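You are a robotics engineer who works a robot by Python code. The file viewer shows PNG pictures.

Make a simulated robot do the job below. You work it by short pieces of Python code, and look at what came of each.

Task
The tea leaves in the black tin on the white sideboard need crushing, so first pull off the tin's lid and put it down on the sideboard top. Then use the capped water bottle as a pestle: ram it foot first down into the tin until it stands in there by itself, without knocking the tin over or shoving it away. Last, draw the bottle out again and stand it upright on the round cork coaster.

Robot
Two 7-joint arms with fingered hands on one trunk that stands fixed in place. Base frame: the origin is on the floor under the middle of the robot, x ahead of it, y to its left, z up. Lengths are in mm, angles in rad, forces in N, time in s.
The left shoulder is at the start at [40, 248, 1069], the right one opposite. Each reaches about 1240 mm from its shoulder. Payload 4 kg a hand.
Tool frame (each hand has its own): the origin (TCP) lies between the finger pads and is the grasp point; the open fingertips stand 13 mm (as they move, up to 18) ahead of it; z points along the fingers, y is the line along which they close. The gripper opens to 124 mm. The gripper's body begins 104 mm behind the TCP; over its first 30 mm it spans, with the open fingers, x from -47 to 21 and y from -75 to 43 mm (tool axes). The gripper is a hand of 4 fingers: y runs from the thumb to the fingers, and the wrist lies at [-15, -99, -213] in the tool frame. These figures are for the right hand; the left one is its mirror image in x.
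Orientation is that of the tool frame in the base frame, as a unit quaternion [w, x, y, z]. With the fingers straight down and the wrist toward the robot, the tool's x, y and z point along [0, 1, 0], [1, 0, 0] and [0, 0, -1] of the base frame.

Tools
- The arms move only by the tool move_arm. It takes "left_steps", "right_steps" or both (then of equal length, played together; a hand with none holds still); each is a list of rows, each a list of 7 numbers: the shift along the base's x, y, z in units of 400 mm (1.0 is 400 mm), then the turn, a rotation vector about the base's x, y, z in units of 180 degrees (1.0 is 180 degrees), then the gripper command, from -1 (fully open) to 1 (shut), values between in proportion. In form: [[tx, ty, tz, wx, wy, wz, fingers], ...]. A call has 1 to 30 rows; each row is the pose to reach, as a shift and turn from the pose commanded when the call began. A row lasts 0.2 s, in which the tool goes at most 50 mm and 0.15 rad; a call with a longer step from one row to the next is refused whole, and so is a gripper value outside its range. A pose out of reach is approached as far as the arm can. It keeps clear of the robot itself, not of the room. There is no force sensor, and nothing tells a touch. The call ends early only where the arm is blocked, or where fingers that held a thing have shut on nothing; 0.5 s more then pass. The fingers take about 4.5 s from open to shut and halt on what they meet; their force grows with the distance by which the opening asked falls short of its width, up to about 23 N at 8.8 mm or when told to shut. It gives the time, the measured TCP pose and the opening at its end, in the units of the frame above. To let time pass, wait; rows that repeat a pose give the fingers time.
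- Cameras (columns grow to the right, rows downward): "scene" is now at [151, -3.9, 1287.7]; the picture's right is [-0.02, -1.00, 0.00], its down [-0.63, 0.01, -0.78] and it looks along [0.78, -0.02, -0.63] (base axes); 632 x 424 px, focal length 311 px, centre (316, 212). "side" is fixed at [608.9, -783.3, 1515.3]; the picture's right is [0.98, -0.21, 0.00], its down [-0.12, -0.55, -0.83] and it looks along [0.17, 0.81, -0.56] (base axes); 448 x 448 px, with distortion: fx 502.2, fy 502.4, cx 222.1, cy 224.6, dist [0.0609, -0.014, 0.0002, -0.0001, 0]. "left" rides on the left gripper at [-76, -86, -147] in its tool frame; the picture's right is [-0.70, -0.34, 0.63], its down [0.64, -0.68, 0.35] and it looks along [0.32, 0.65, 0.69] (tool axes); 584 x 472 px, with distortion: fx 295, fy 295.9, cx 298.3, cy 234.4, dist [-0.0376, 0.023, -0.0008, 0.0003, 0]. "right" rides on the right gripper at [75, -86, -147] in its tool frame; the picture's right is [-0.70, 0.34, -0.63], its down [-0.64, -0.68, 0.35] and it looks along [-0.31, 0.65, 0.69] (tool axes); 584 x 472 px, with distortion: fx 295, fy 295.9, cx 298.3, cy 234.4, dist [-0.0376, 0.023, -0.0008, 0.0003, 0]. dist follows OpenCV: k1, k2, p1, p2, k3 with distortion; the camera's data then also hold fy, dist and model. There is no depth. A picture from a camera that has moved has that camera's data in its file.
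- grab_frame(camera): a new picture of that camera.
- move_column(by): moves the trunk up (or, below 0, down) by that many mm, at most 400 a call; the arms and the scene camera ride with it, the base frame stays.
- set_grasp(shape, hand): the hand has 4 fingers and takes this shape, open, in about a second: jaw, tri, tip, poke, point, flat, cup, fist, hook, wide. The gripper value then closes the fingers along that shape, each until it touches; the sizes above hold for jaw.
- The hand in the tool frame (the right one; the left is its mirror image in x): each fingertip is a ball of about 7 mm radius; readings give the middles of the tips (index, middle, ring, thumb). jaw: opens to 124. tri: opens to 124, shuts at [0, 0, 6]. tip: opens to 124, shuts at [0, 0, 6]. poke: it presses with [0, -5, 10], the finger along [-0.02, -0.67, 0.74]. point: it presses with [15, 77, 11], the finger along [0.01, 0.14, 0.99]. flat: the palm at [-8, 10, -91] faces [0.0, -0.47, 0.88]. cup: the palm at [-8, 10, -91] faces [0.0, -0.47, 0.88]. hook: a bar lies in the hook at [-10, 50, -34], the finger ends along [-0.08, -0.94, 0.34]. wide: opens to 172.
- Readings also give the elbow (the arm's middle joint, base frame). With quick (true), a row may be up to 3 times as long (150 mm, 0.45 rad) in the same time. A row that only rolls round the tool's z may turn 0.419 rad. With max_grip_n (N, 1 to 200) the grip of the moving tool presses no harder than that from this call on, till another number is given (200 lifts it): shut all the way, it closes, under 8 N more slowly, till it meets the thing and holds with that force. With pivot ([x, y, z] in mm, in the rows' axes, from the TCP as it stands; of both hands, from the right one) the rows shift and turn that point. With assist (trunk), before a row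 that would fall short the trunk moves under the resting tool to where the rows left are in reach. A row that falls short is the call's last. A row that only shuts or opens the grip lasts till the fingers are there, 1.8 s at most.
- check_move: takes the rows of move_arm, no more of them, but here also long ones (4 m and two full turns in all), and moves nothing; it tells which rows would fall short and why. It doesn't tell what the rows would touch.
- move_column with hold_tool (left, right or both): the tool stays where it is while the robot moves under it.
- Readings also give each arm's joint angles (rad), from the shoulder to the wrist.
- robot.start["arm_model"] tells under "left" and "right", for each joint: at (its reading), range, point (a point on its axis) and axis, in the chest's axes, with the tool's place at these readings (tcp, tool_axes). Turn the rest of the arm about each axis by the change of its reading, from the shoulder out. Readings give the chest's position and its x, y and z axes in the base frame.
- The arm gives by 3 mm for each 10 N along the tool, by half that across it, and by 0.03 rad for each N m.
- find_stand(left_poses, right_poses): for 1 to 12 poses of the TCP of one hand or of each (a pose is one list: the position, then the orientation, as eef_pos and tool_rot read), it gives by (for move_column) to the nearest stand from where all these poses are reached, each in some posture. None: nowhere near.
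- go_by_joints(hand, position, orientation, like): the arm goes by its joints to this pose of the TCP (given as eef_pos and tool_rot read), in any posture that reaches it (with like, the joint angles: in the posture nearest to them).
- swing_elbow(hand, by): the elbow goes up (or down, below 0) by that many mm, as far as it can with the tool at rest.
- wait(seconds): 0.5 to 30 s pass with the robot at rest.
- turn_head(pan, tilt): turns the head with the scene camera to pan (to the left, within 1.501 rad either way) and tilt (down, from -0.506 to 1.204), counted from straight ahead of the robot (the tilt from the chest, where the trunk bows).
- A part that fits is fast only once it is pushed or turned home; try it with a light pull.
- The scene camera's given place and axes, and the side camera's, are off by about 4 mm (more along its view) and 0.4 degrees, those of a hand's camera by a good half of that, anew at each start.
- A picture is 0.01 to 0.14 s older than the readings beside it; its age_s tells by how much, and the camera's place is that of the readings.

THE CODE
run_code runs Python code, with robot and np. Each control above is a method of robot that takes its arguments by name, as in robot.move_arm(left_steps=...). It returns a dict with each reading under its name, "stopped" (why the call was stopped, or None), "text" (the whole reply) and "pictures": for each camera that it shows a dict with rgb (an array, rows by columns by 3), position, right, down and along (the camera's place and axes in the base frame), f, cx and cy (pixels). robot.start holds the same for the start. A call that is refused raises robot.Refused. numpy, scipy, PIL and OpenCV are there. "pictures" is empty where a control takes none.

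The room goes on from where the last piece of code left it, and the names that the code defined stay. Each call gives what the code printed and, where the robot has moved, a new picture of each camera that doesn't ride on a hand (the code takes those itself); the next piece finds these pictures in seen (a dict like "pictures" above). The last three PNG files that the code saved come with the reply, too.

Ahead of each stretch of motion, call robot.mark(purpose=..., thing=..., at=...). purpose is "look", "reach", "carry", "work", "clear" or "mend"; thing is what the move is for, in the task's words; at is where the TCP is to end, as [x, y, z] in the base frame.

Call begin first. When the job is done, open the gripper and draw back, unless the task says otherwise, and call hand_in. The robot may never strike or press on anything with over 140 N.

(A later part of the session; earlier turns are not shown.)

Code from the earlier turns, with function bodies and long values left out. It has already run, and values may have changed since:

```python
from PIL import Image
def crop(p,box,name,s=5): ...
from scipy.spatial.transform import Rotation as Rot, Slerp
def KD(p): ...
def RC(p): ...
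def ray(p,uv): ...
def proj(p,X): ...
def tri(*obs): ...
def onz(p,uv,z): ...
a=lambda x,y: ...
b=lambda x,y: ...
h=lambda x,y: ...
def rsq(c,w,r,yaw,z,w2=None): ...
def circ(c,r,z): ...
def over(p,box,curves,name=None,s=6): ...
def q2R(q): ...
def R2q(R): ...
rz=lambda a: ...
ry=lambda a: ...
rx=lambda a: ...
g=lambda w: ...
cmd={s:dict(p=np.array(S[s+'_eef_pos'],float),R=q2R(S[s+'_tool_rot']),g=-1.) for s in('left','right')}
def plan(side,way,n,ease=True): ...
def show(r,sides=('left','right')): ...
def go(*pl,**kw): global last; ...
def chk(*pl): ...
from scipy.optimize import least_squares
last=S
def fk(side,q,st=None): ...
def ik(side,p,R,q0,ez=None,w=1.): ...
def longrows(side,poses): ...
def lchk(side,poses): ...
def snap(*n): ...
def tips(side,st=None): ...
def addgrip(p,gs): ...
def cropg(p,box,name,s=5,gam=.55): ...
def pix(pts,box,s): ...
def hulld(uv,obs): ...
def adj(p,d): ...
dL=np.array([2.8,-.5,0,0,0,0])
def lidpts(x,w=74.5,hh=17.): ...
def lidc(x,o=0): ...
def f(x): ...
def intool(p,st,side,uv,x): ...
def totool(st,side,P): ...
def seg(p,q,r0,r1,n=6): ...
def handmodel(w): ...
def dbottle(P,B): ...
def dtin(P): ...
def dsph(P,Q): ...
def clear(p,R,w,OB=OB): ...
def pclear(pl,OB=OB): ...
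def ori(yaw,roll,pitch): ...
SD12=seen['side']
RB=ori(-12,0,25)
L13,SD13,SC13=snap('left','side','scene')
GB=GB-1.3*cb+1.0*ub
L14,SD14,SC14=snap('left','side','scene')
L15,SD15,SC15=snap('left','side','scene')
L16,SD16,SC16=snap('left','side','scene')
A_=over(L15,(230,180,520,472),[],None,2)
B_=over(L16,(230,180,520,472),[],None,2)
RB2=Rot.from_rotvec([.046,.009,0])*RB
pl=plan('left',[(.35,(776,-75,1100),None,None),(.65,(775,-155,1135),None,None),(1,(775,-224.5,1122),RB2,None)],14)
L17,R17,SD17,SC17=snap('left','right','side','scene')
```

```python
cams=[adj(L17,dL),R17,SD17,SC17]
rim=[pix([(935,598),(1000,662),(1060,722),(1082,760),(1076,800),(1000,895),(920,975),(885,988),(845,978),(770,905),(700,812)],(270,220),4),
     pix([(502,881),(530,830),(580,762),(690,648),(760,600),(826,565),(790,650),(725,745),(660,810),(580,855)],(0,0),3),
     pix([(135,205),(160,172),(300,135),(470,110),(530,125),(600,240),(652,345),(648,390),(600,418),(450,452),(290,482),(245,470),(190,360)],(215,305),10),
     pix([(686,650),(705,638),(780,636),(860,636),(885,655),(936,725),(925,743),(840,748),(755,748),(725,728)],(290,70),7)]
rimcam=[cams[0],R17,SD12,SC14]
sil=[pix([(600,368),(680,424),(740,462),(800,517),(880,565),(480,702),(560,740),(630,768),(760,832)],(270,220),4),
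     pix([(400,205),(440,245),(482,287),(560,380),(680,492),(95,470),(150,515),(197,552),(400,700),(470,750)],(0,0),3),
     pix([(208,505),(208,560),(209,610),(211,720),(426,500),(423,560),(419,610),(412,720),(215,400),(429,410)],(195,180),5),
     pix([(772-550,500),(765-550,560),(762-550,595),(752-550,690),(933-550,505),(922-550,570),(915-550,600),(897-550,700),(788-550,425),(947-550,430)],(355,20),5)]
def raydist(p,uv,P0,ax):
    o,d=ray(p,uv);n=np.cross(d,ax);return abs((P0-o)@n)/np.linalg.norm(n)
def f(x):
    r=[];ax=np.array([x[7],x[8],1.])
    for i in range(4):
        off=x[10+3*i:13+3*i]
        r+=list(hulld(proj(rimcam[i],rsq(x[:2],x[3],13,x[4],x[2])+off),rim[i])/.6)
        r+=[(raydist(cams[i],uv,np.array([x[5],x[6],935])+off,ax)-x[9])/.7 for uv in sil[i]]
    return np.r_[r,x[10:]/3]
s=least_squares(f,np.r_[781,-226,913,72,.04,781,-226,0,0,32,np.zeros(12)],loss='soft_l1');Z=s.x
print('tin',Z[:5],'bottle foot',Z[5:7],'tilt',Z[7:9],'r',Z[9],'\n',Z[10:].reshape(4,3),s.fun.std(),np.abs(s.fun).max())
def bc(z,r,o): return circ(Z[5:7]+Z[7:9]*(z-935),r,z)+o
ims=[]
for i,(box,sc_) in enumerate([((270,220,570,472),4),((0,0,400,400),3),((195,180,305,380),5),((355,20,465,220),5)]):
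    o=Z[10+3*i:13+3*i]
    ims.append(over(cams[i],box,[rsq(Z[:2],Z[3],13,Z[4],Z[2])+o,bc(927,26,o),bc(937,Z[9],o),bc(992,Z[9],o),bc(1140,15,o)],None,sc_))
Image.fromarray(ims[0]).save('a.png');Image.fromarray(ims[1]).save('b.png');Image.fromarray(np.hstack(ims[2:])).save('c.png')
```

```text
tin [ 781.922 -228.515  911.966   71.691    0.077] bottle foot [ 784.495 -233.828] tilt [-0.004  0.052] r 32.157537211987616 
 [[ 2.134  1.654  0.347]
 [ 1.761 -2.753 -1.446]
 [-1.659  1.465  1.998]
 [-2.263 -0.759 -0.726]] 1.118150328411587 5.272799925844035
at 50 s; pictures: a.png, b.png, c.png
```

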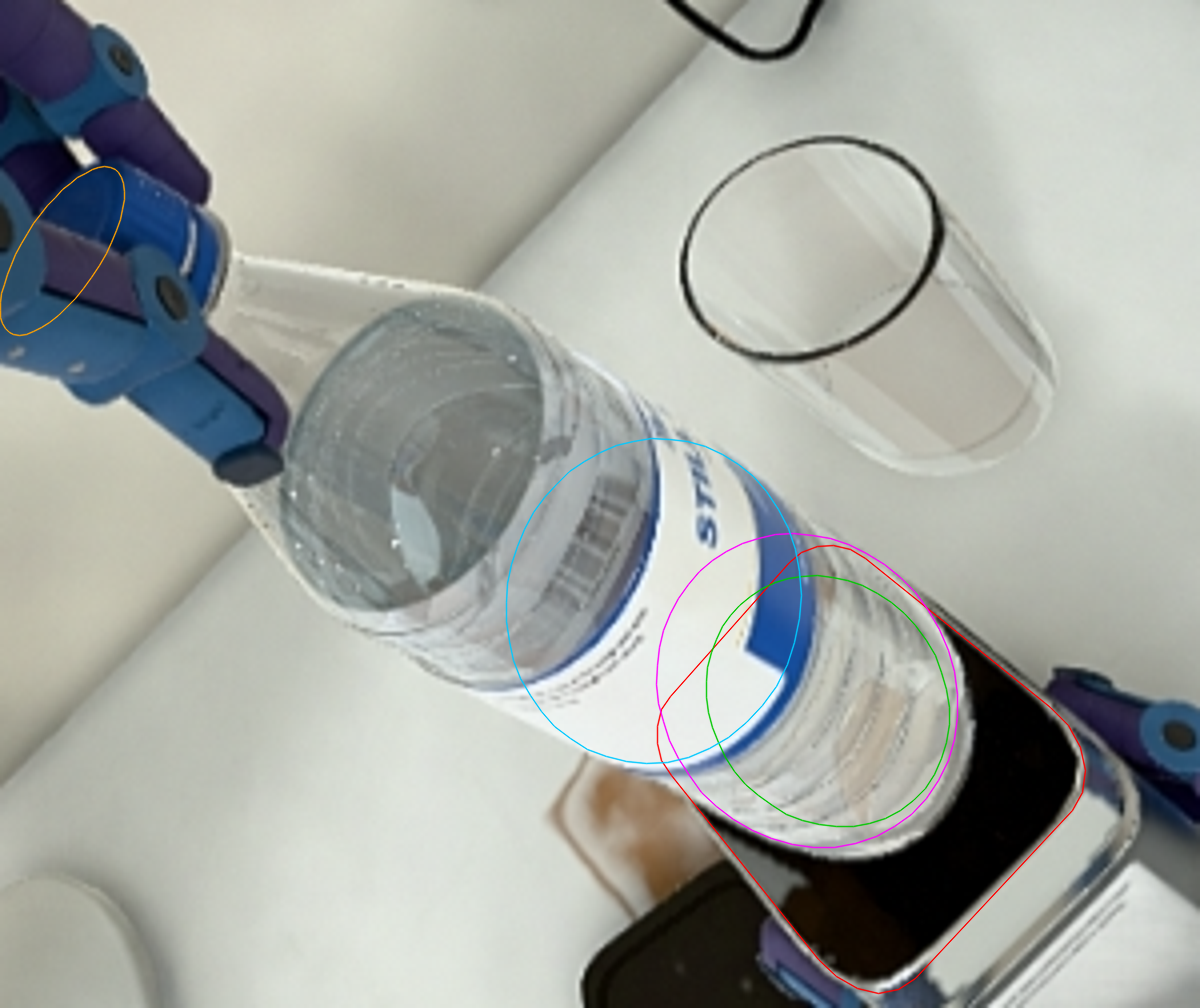

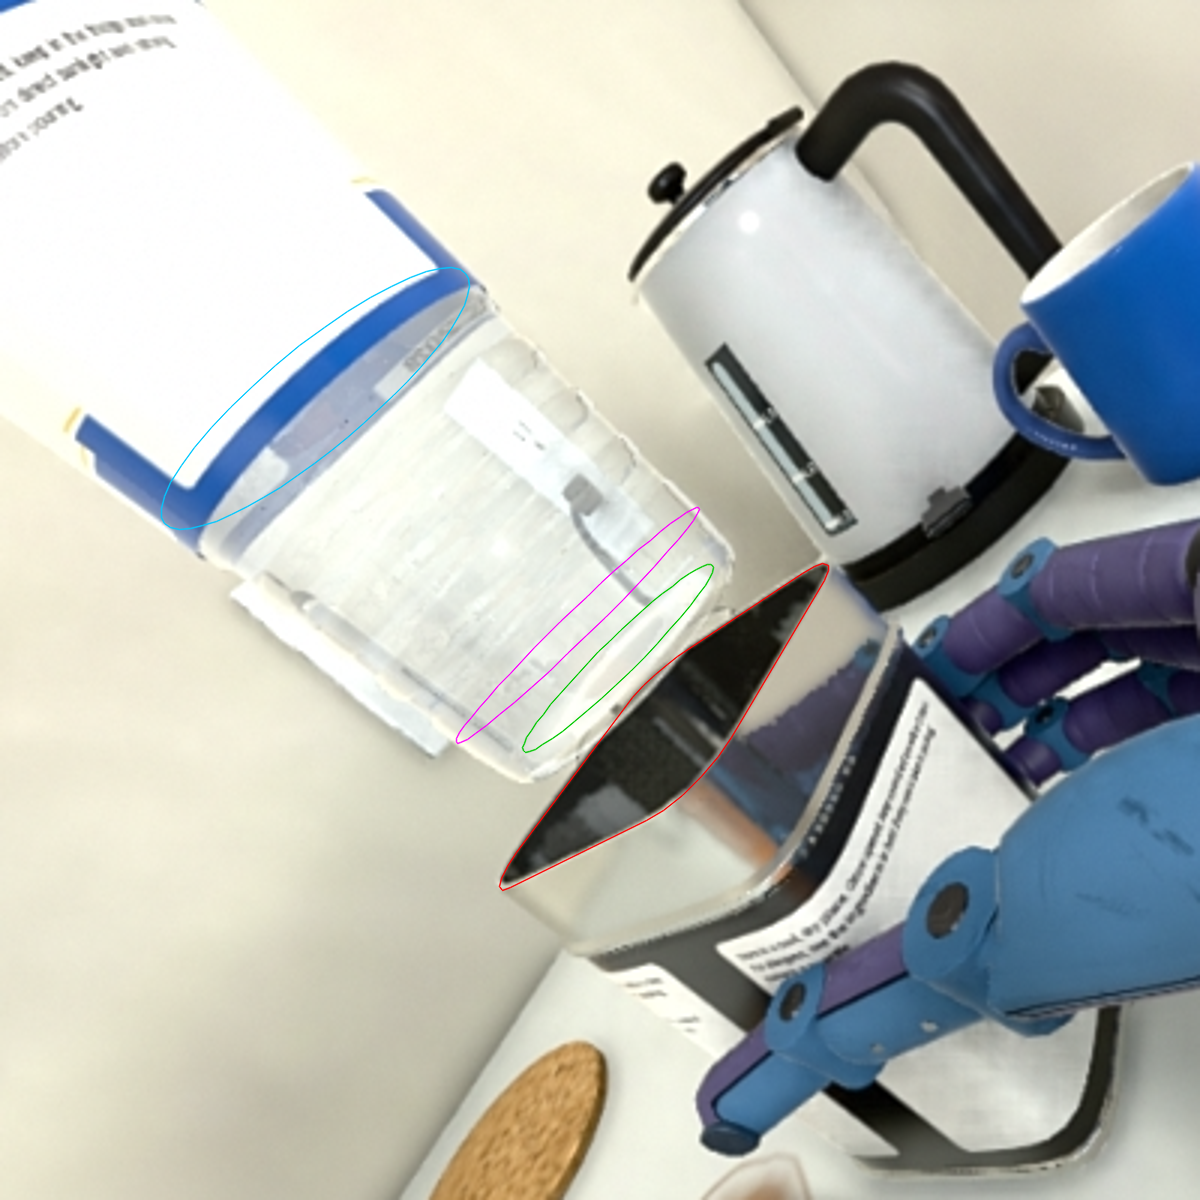

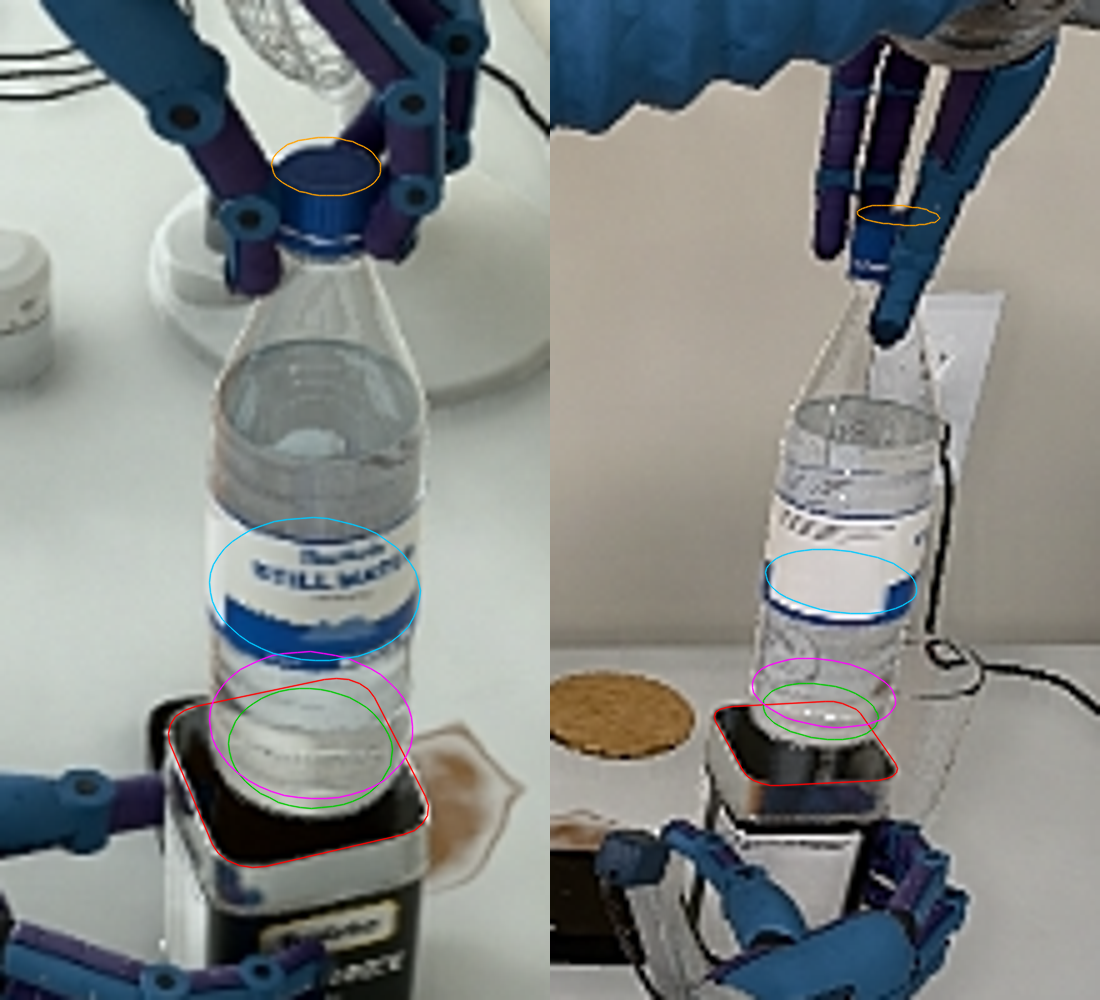

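```python
robot.mark(purpose='work',thing='water bottle (ram it foot first into the tin)',at=[773,-226,1000])
pl=plan('left',[(.5,(772.4,-218.3,1116),None,None),(1,(772.4,-218.3,1098),None,None)],6)
go(pl)
L18,R18,SD18,SC18=snap('left','right','side','scene'); st18=last
cropg(L18,(270,220,570,472),'a.png',4,.8);crop(R18,(0,0,400,400),'b.png',3)
Image.fromarray(np.hstack([over(SD18,(195,200,305,400),[],None,5),over(SC18,(355,20,465,220),[],None,5)])).save('c.png')
```

```text
t 51.9 stopped None
left [ 772.9 -218.4 1099.4] cmd [ 772.4 -218.3 1098. ] rot err [ 0. -0.  0.] w 26.7
   tips [[-9.1, 23.3, 4.1], [9.2, 25.9, 5.4], [25.4, 17.1, 0.4], [-1.1, -16.0, 8.1]] 
   q [1.834, 0.154, -1.328, 1.686, 0.682, -1.525, 1.216] elbow [557.4, 292.4, 1137.9]
right [ 773.1 -220.7  862. ] cmd [ 774.  -220.8  860. ] rot err [-0.003  0.005  0.   ] w 86.5
   tips [[8.3, 49.0, 4.7], [-9.3, 50.0, 4.1], [-24.3, 50.4, -0.1], [-0.3, -41.6, 8.2]] 
   q [0.59, 0.396, -0.63, 2.082, -0.833, -1.611, 2.524] elbow [275.0, -427.5, 642.9]
at 52 s; pictures: scene, side, a.png, b.png, c.png
```

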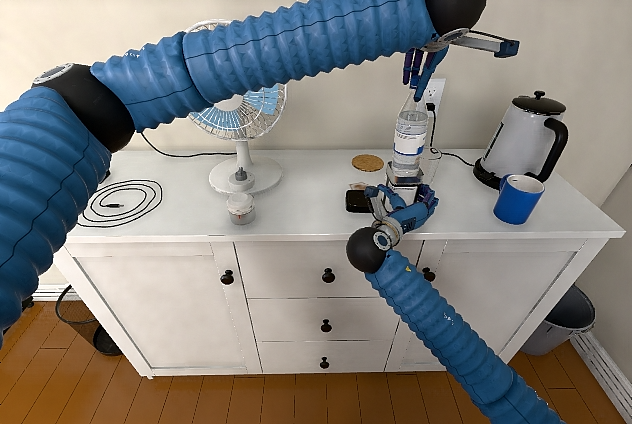

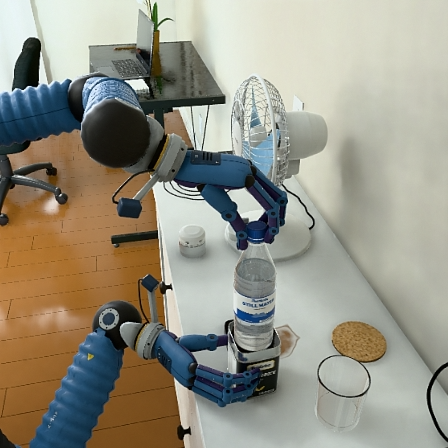

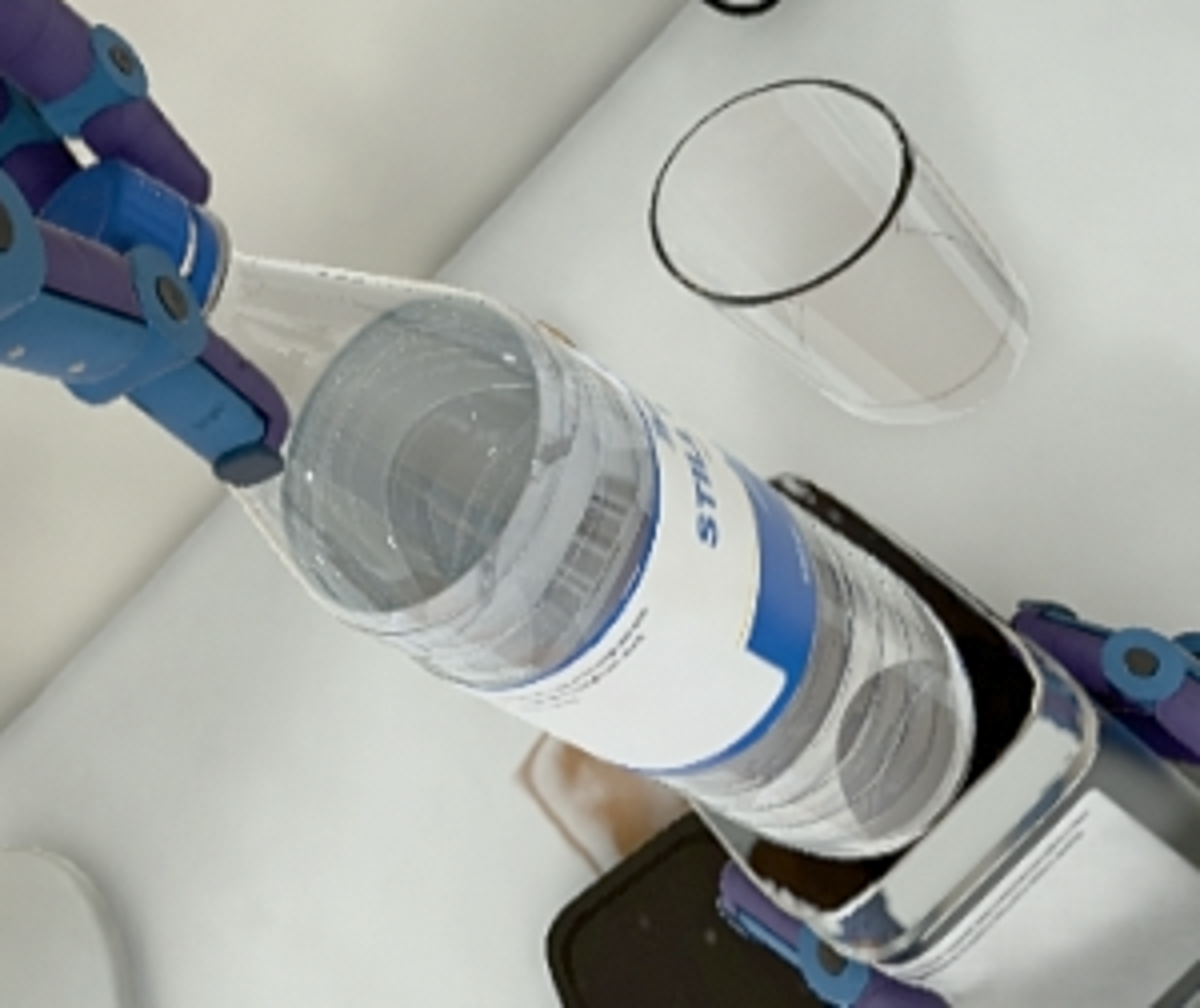

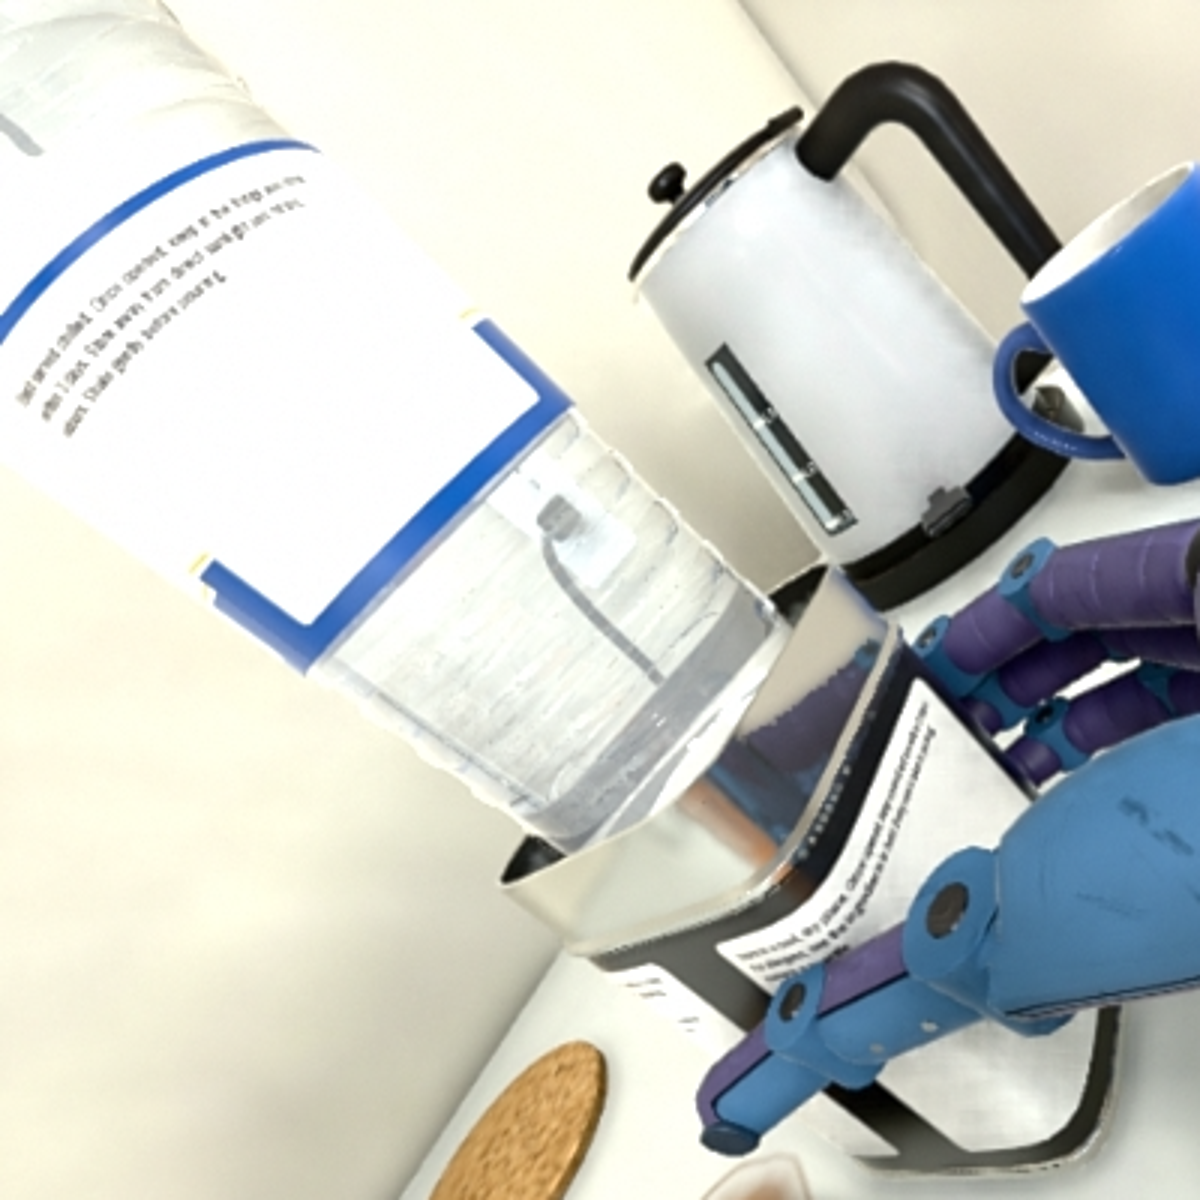

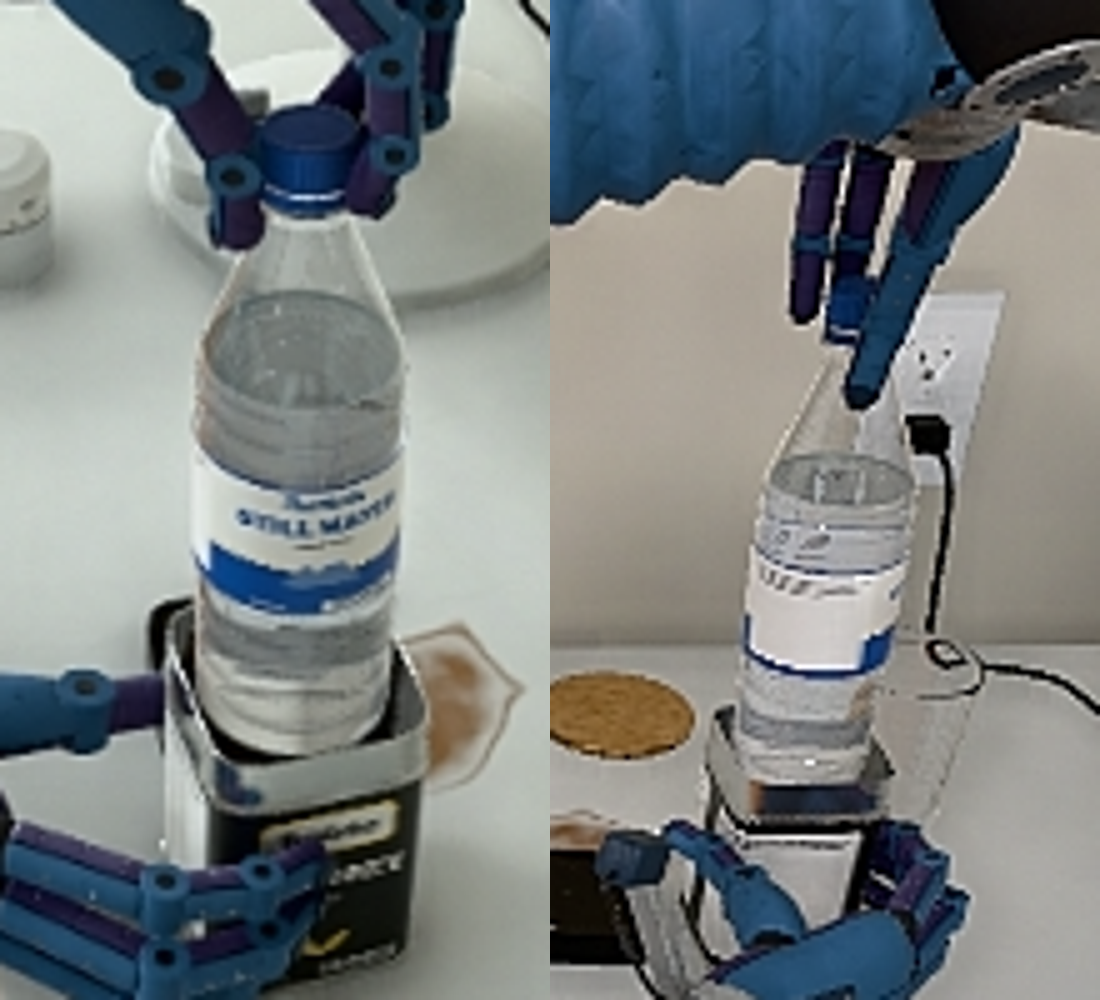

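```python
RB3=Rot.from_rotvec([.04,0,0])*RB2
pl=plan('left',[(1,(773,-227,1000),RB3,None)],4)
print(pl['P'])
go(addgrip(pl,[cmd['left']['g']]))
L19,R19,SD19,SC19=snap('left','right','side','scene'); st19=last
cropg(L19,(270,220,570,472),'a.png',4,.8);crop(R19,(0,0,400,400),'b.png',3)
Image.fromarray(np.hstack([over(SD19,(195,220,305,420),[],None,5),over(SC19,(355,40,465,240),[],None,5)])).save('c.png')
```

```text
[[ 772.502 -219.783 1081.299]
 [ 772.7   -222.65  1049.   ]
 [ 772.898 -225.517 1016.701]
 [ 773.    -227.    1000.   ]]
t 53.0 stopped None
left [ 771.4 -227.2 1005.3] cmd [ 773. -227. 1000.] rot err [-0.004  0.003  0.005] w 26.6
   tips [[-7.7, 22.1, 5.5], [10.4, 26.9, 5.0], [25.4, 17.1, 0.4], [0.4, -15.4, 7.9]] 
   q [1.751, 0.145, -1.417, 1.712, 0.588, -1.506, 1.271] elbow [561.8, 285.8, 1096.4]
right [ 773.1 -220.4  862. ] cmd [ 774.  -220.8  860. ] rot err [-0.006  0.005  0.001] w 86.5
   tips [[8.3, 49.0, 4.7], [-9.3, 50.0, 4.1], [-24.7, 50.6, 0.1], [-1.0, -43.5, 7.0]] 
   q [0.588, 0.398, -0.63, 2.079, -0.833, -1.609, 2.527] elbow [277.3, -428.2, 643.0]
at 54 s; pictures: scene, side, a.png, b.png, c.png
```

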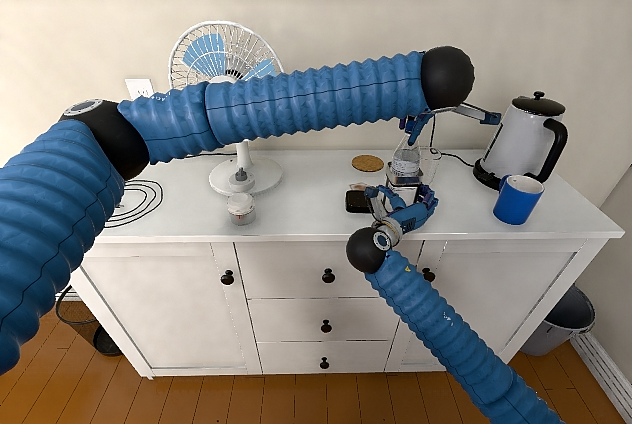

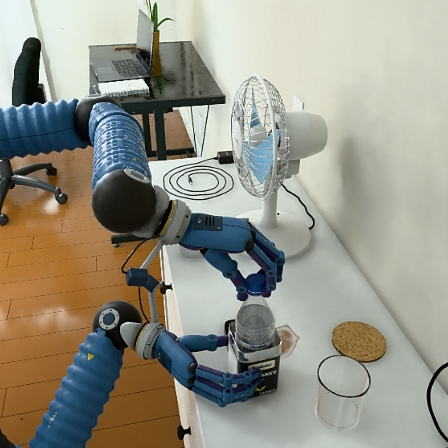

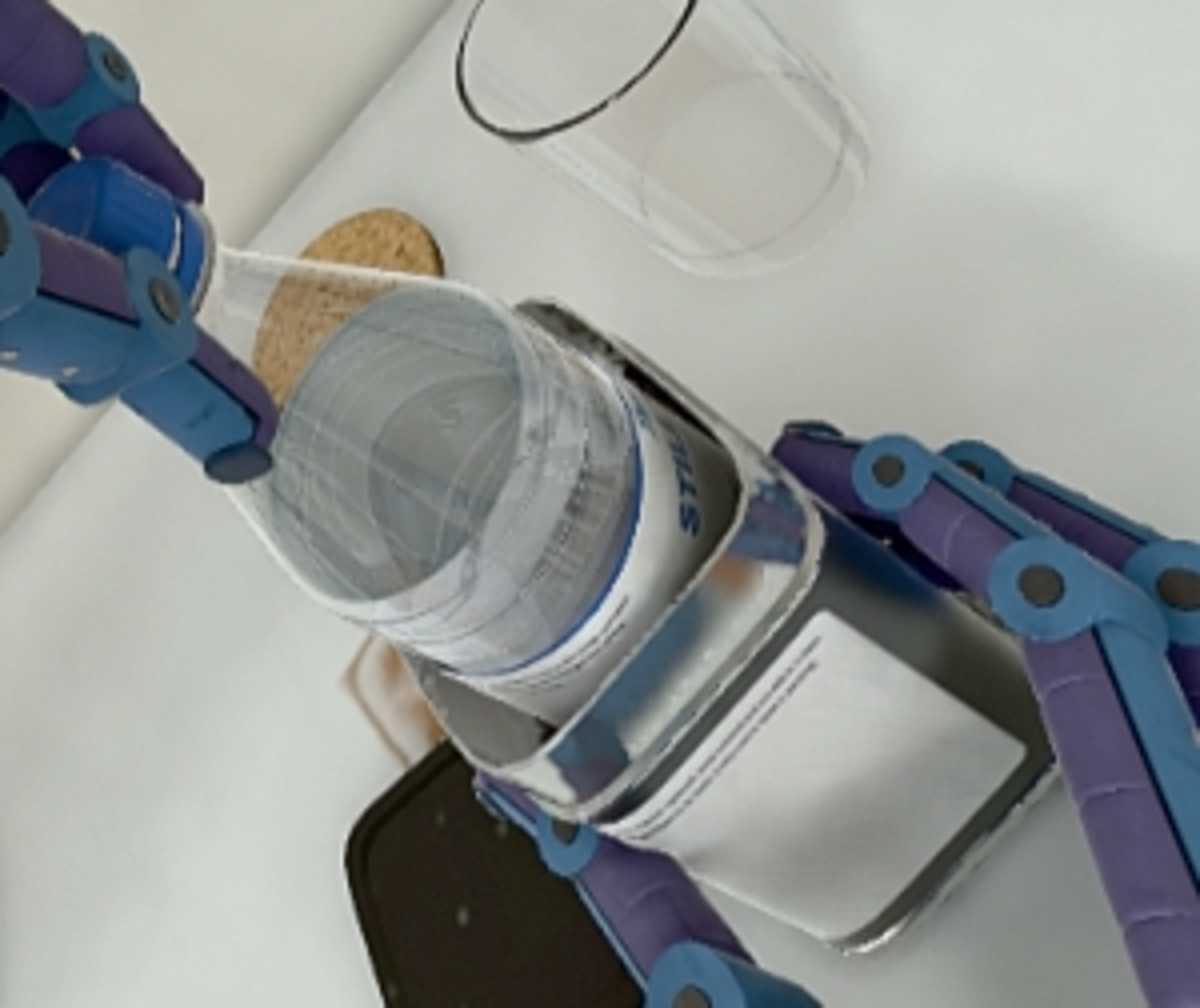

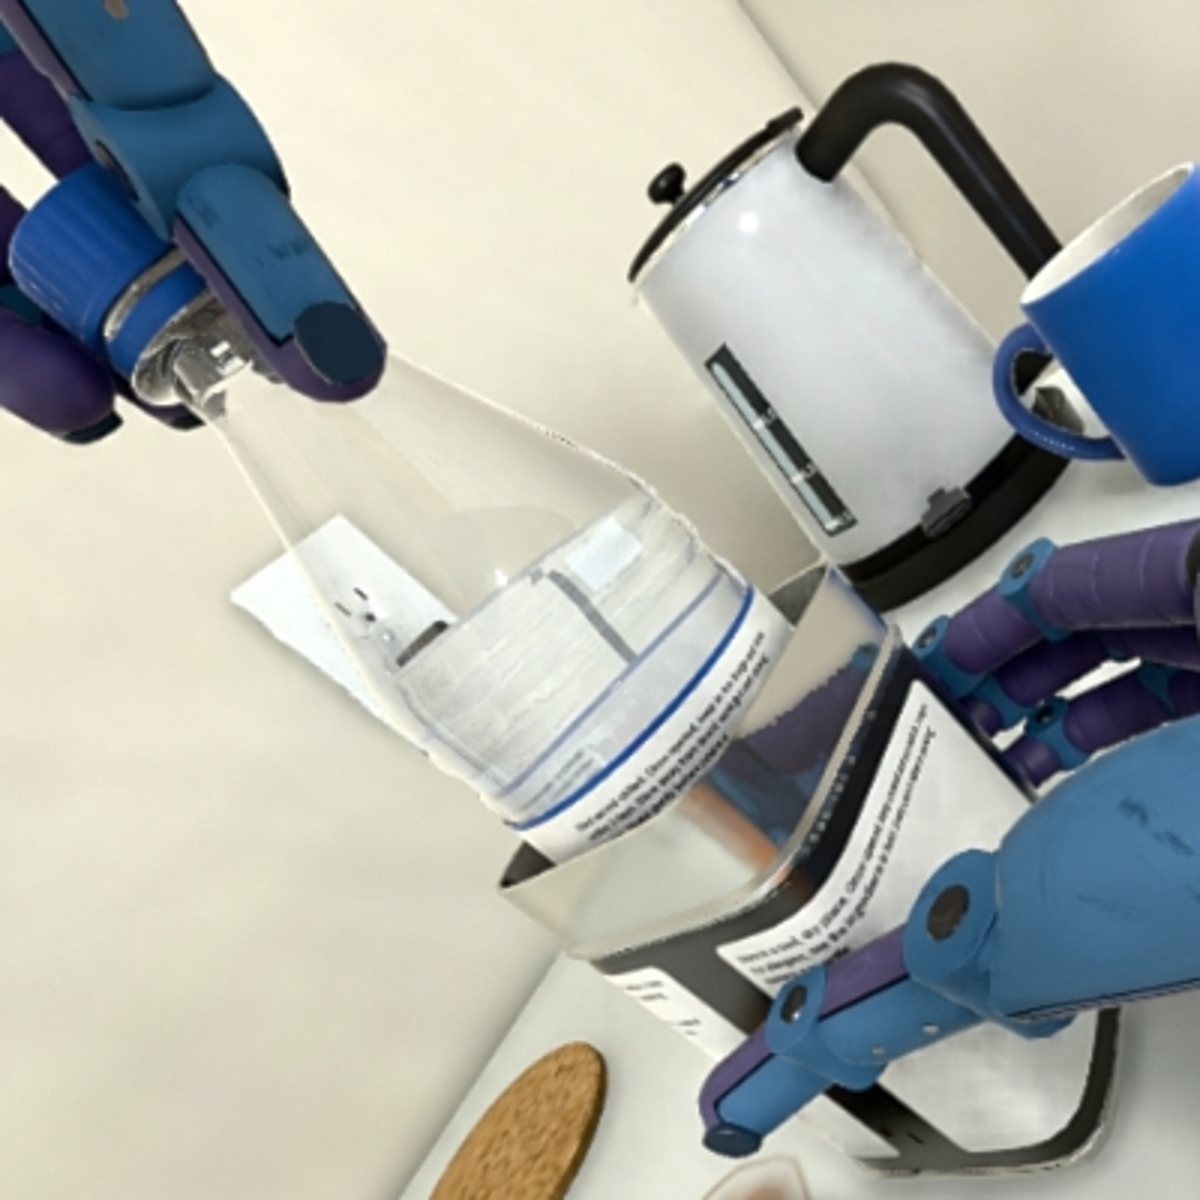

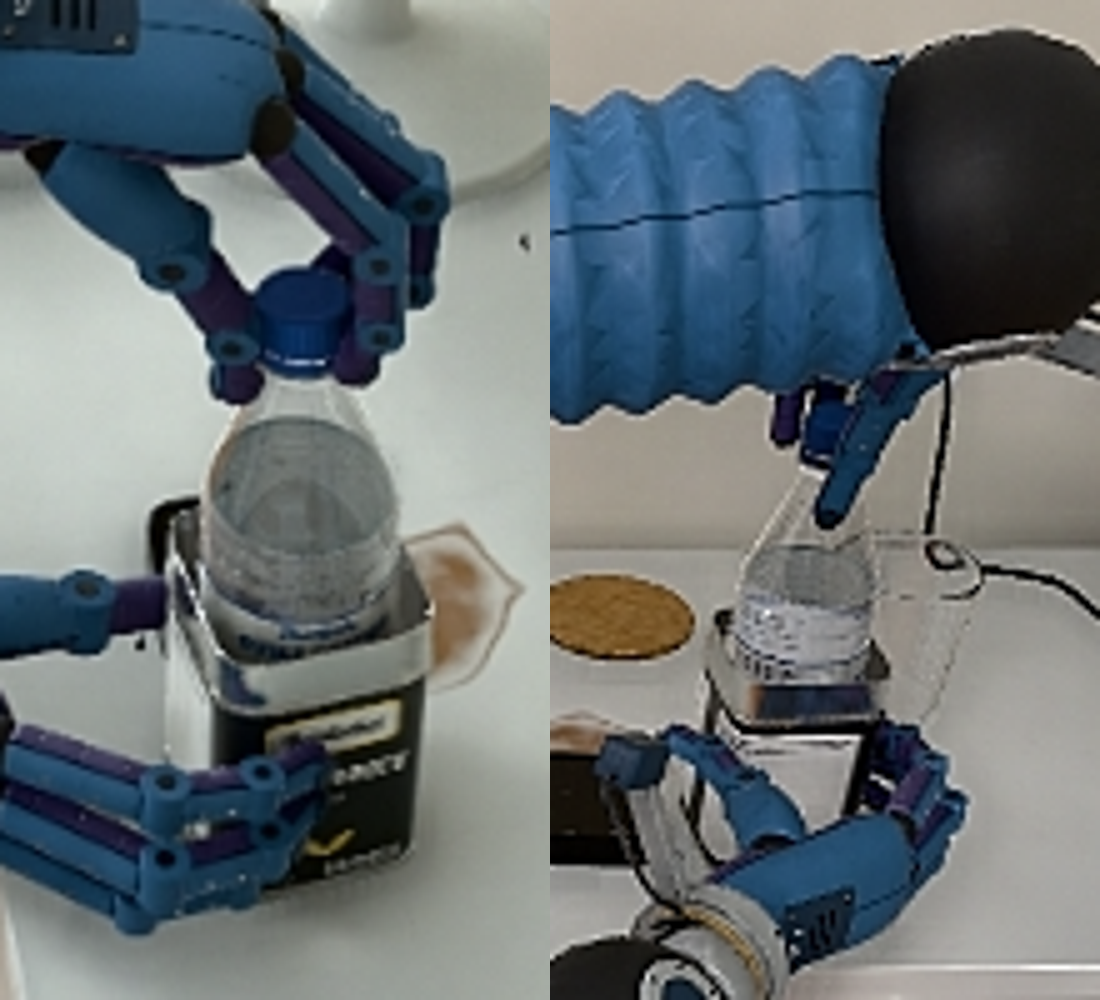

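```python
L20,R20,SD20,SC20=snap('left','right','side','scene')
Image.fromarray(np.hstack([over(SD18,(170,220,400,448),[],None,3),over(SD20,(170,220,400,448),[],None,3)])).save('a.png')
crop(R20,(0,0,584,472),'b.png',2)
Image.fromarray(np.vstack([over(SC18,(260,140,560,245),[],None,4),over(SC20,(260,140,560,245),[],None,4)])).save('c.png')
print(onz(SD19,(299.5,268),803),onz(SD19,(222.5,348.5),803))
```

```text
[964.416  45.84  803.   ] [ 745.263 -149.64   803.   ]
at 57 s; pictures: a.png, b.png, c.png
```

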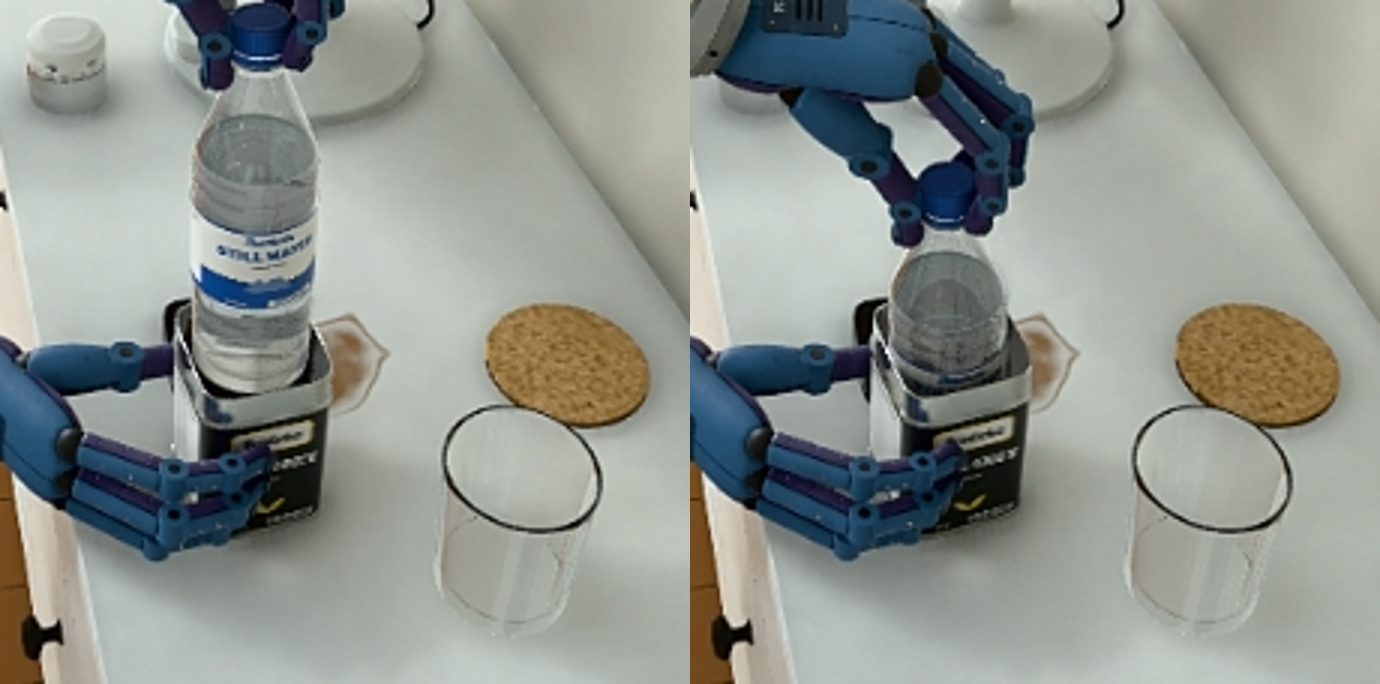

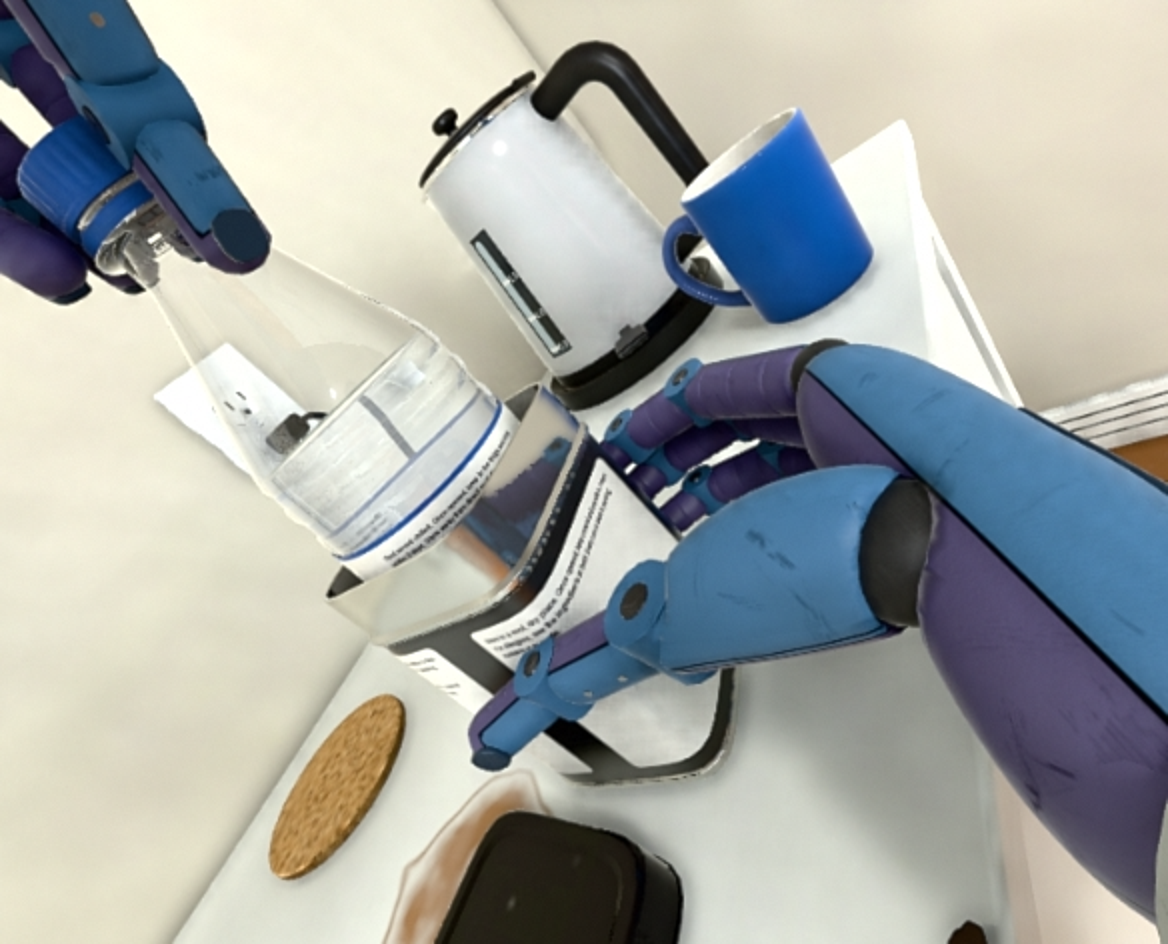

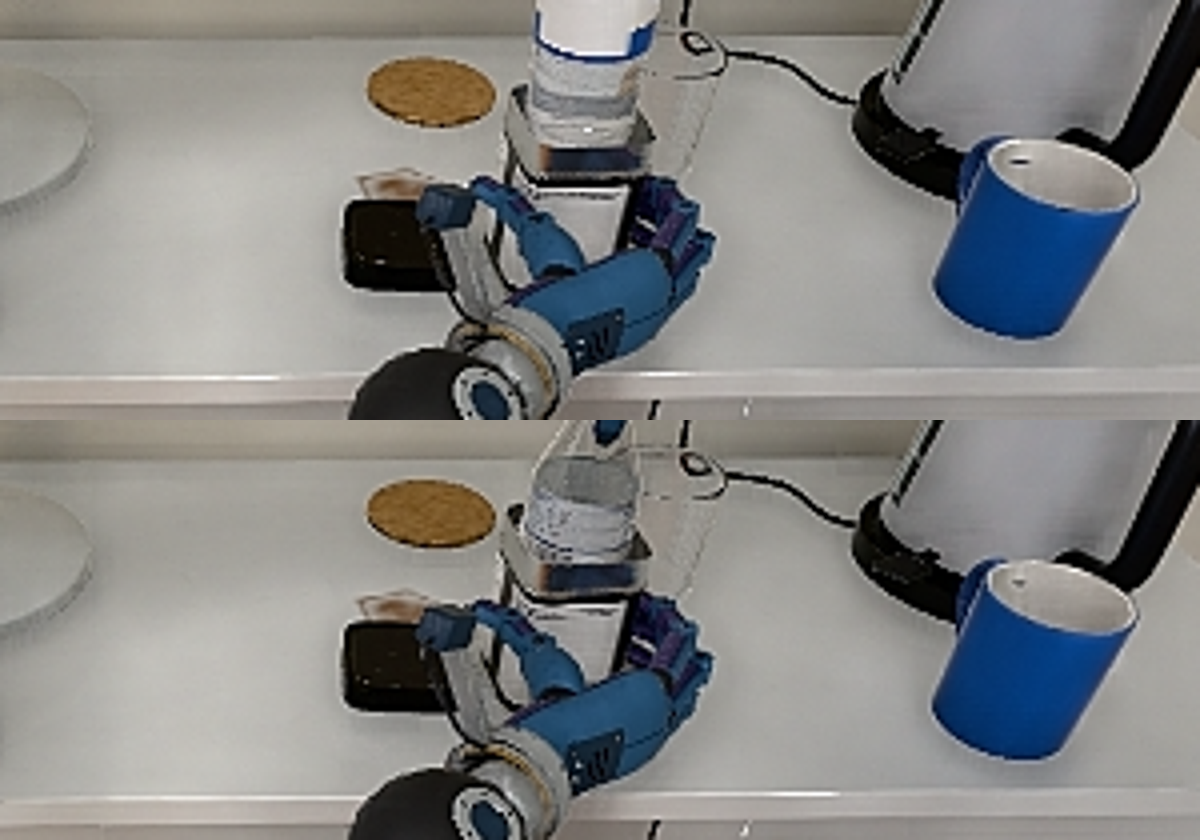

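```python
robot.mark(purpose='clear',thing='water bottle (let it stand in the tin by itself)',at=[774,-226,1007])
pl=plan('left',[(.3,(773,-227,1006),RB3,g(30)),(1,(774,-226,1007),Rot.from_rotvec([-.06,0,0])*RB3,g(52))],4,ease=False)
pr=plan('right',[(.3,None,None,g(88)),(1,cmd['right']['p'],None,g(100))],4,ease=False)
go(addgrip(pl,[g(52)]),addgrip(pr,[g(100)]))
L21,R21,SD21,SC21=snap('left','right','side','scene'); st21=last
cropg(L21,(0,0,584,472),'a.png',2,.8);crop(R21,(0,0,584,472),'b.png',2)
Image.fromarray(np.hstack([over(SD21,(195,220,305,420),[],None,5),over(SC21,(355,40,465,240),[],None,5)])).save('c.png')
```

```text
t 58.8 stopped None
left [ 773.1 -226.2 1008. ] cmd [ 774. -226. 1007.] rot err [0.005 0.001 0.003] w 56.2
   tips [[-8.4, 33.5, 4.8], [9.1, 38.4, 4.4], [25.8, 32.6, -0.6], [-0.3, -35.5, 7.6]] 
   q [1.735, 0.161, -1.398, 1.726, 0.572, -1.485, 1.297] elbow [558.2, 297.4, 1084.3]
right [ 773.  -220.7  861.8] cmd [ 774.  -220.8  860. ] rot err [-0.003  0.005  0.   ] w 100.6
   tips [[8.8, 56.8, 5.2], [-9.1, 57.3, 5.1], [-25.3, 57.1, -0.2], [0.3, -58.4, 3.8]] 
   q [0.588, 0.396, -0.628, 2.08, -0.833, -1.611, 2.529] elbow [277.0, -429.8, 639.7]
at 60 s; pictures: scene, side, a.png, b.png, c.png
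```

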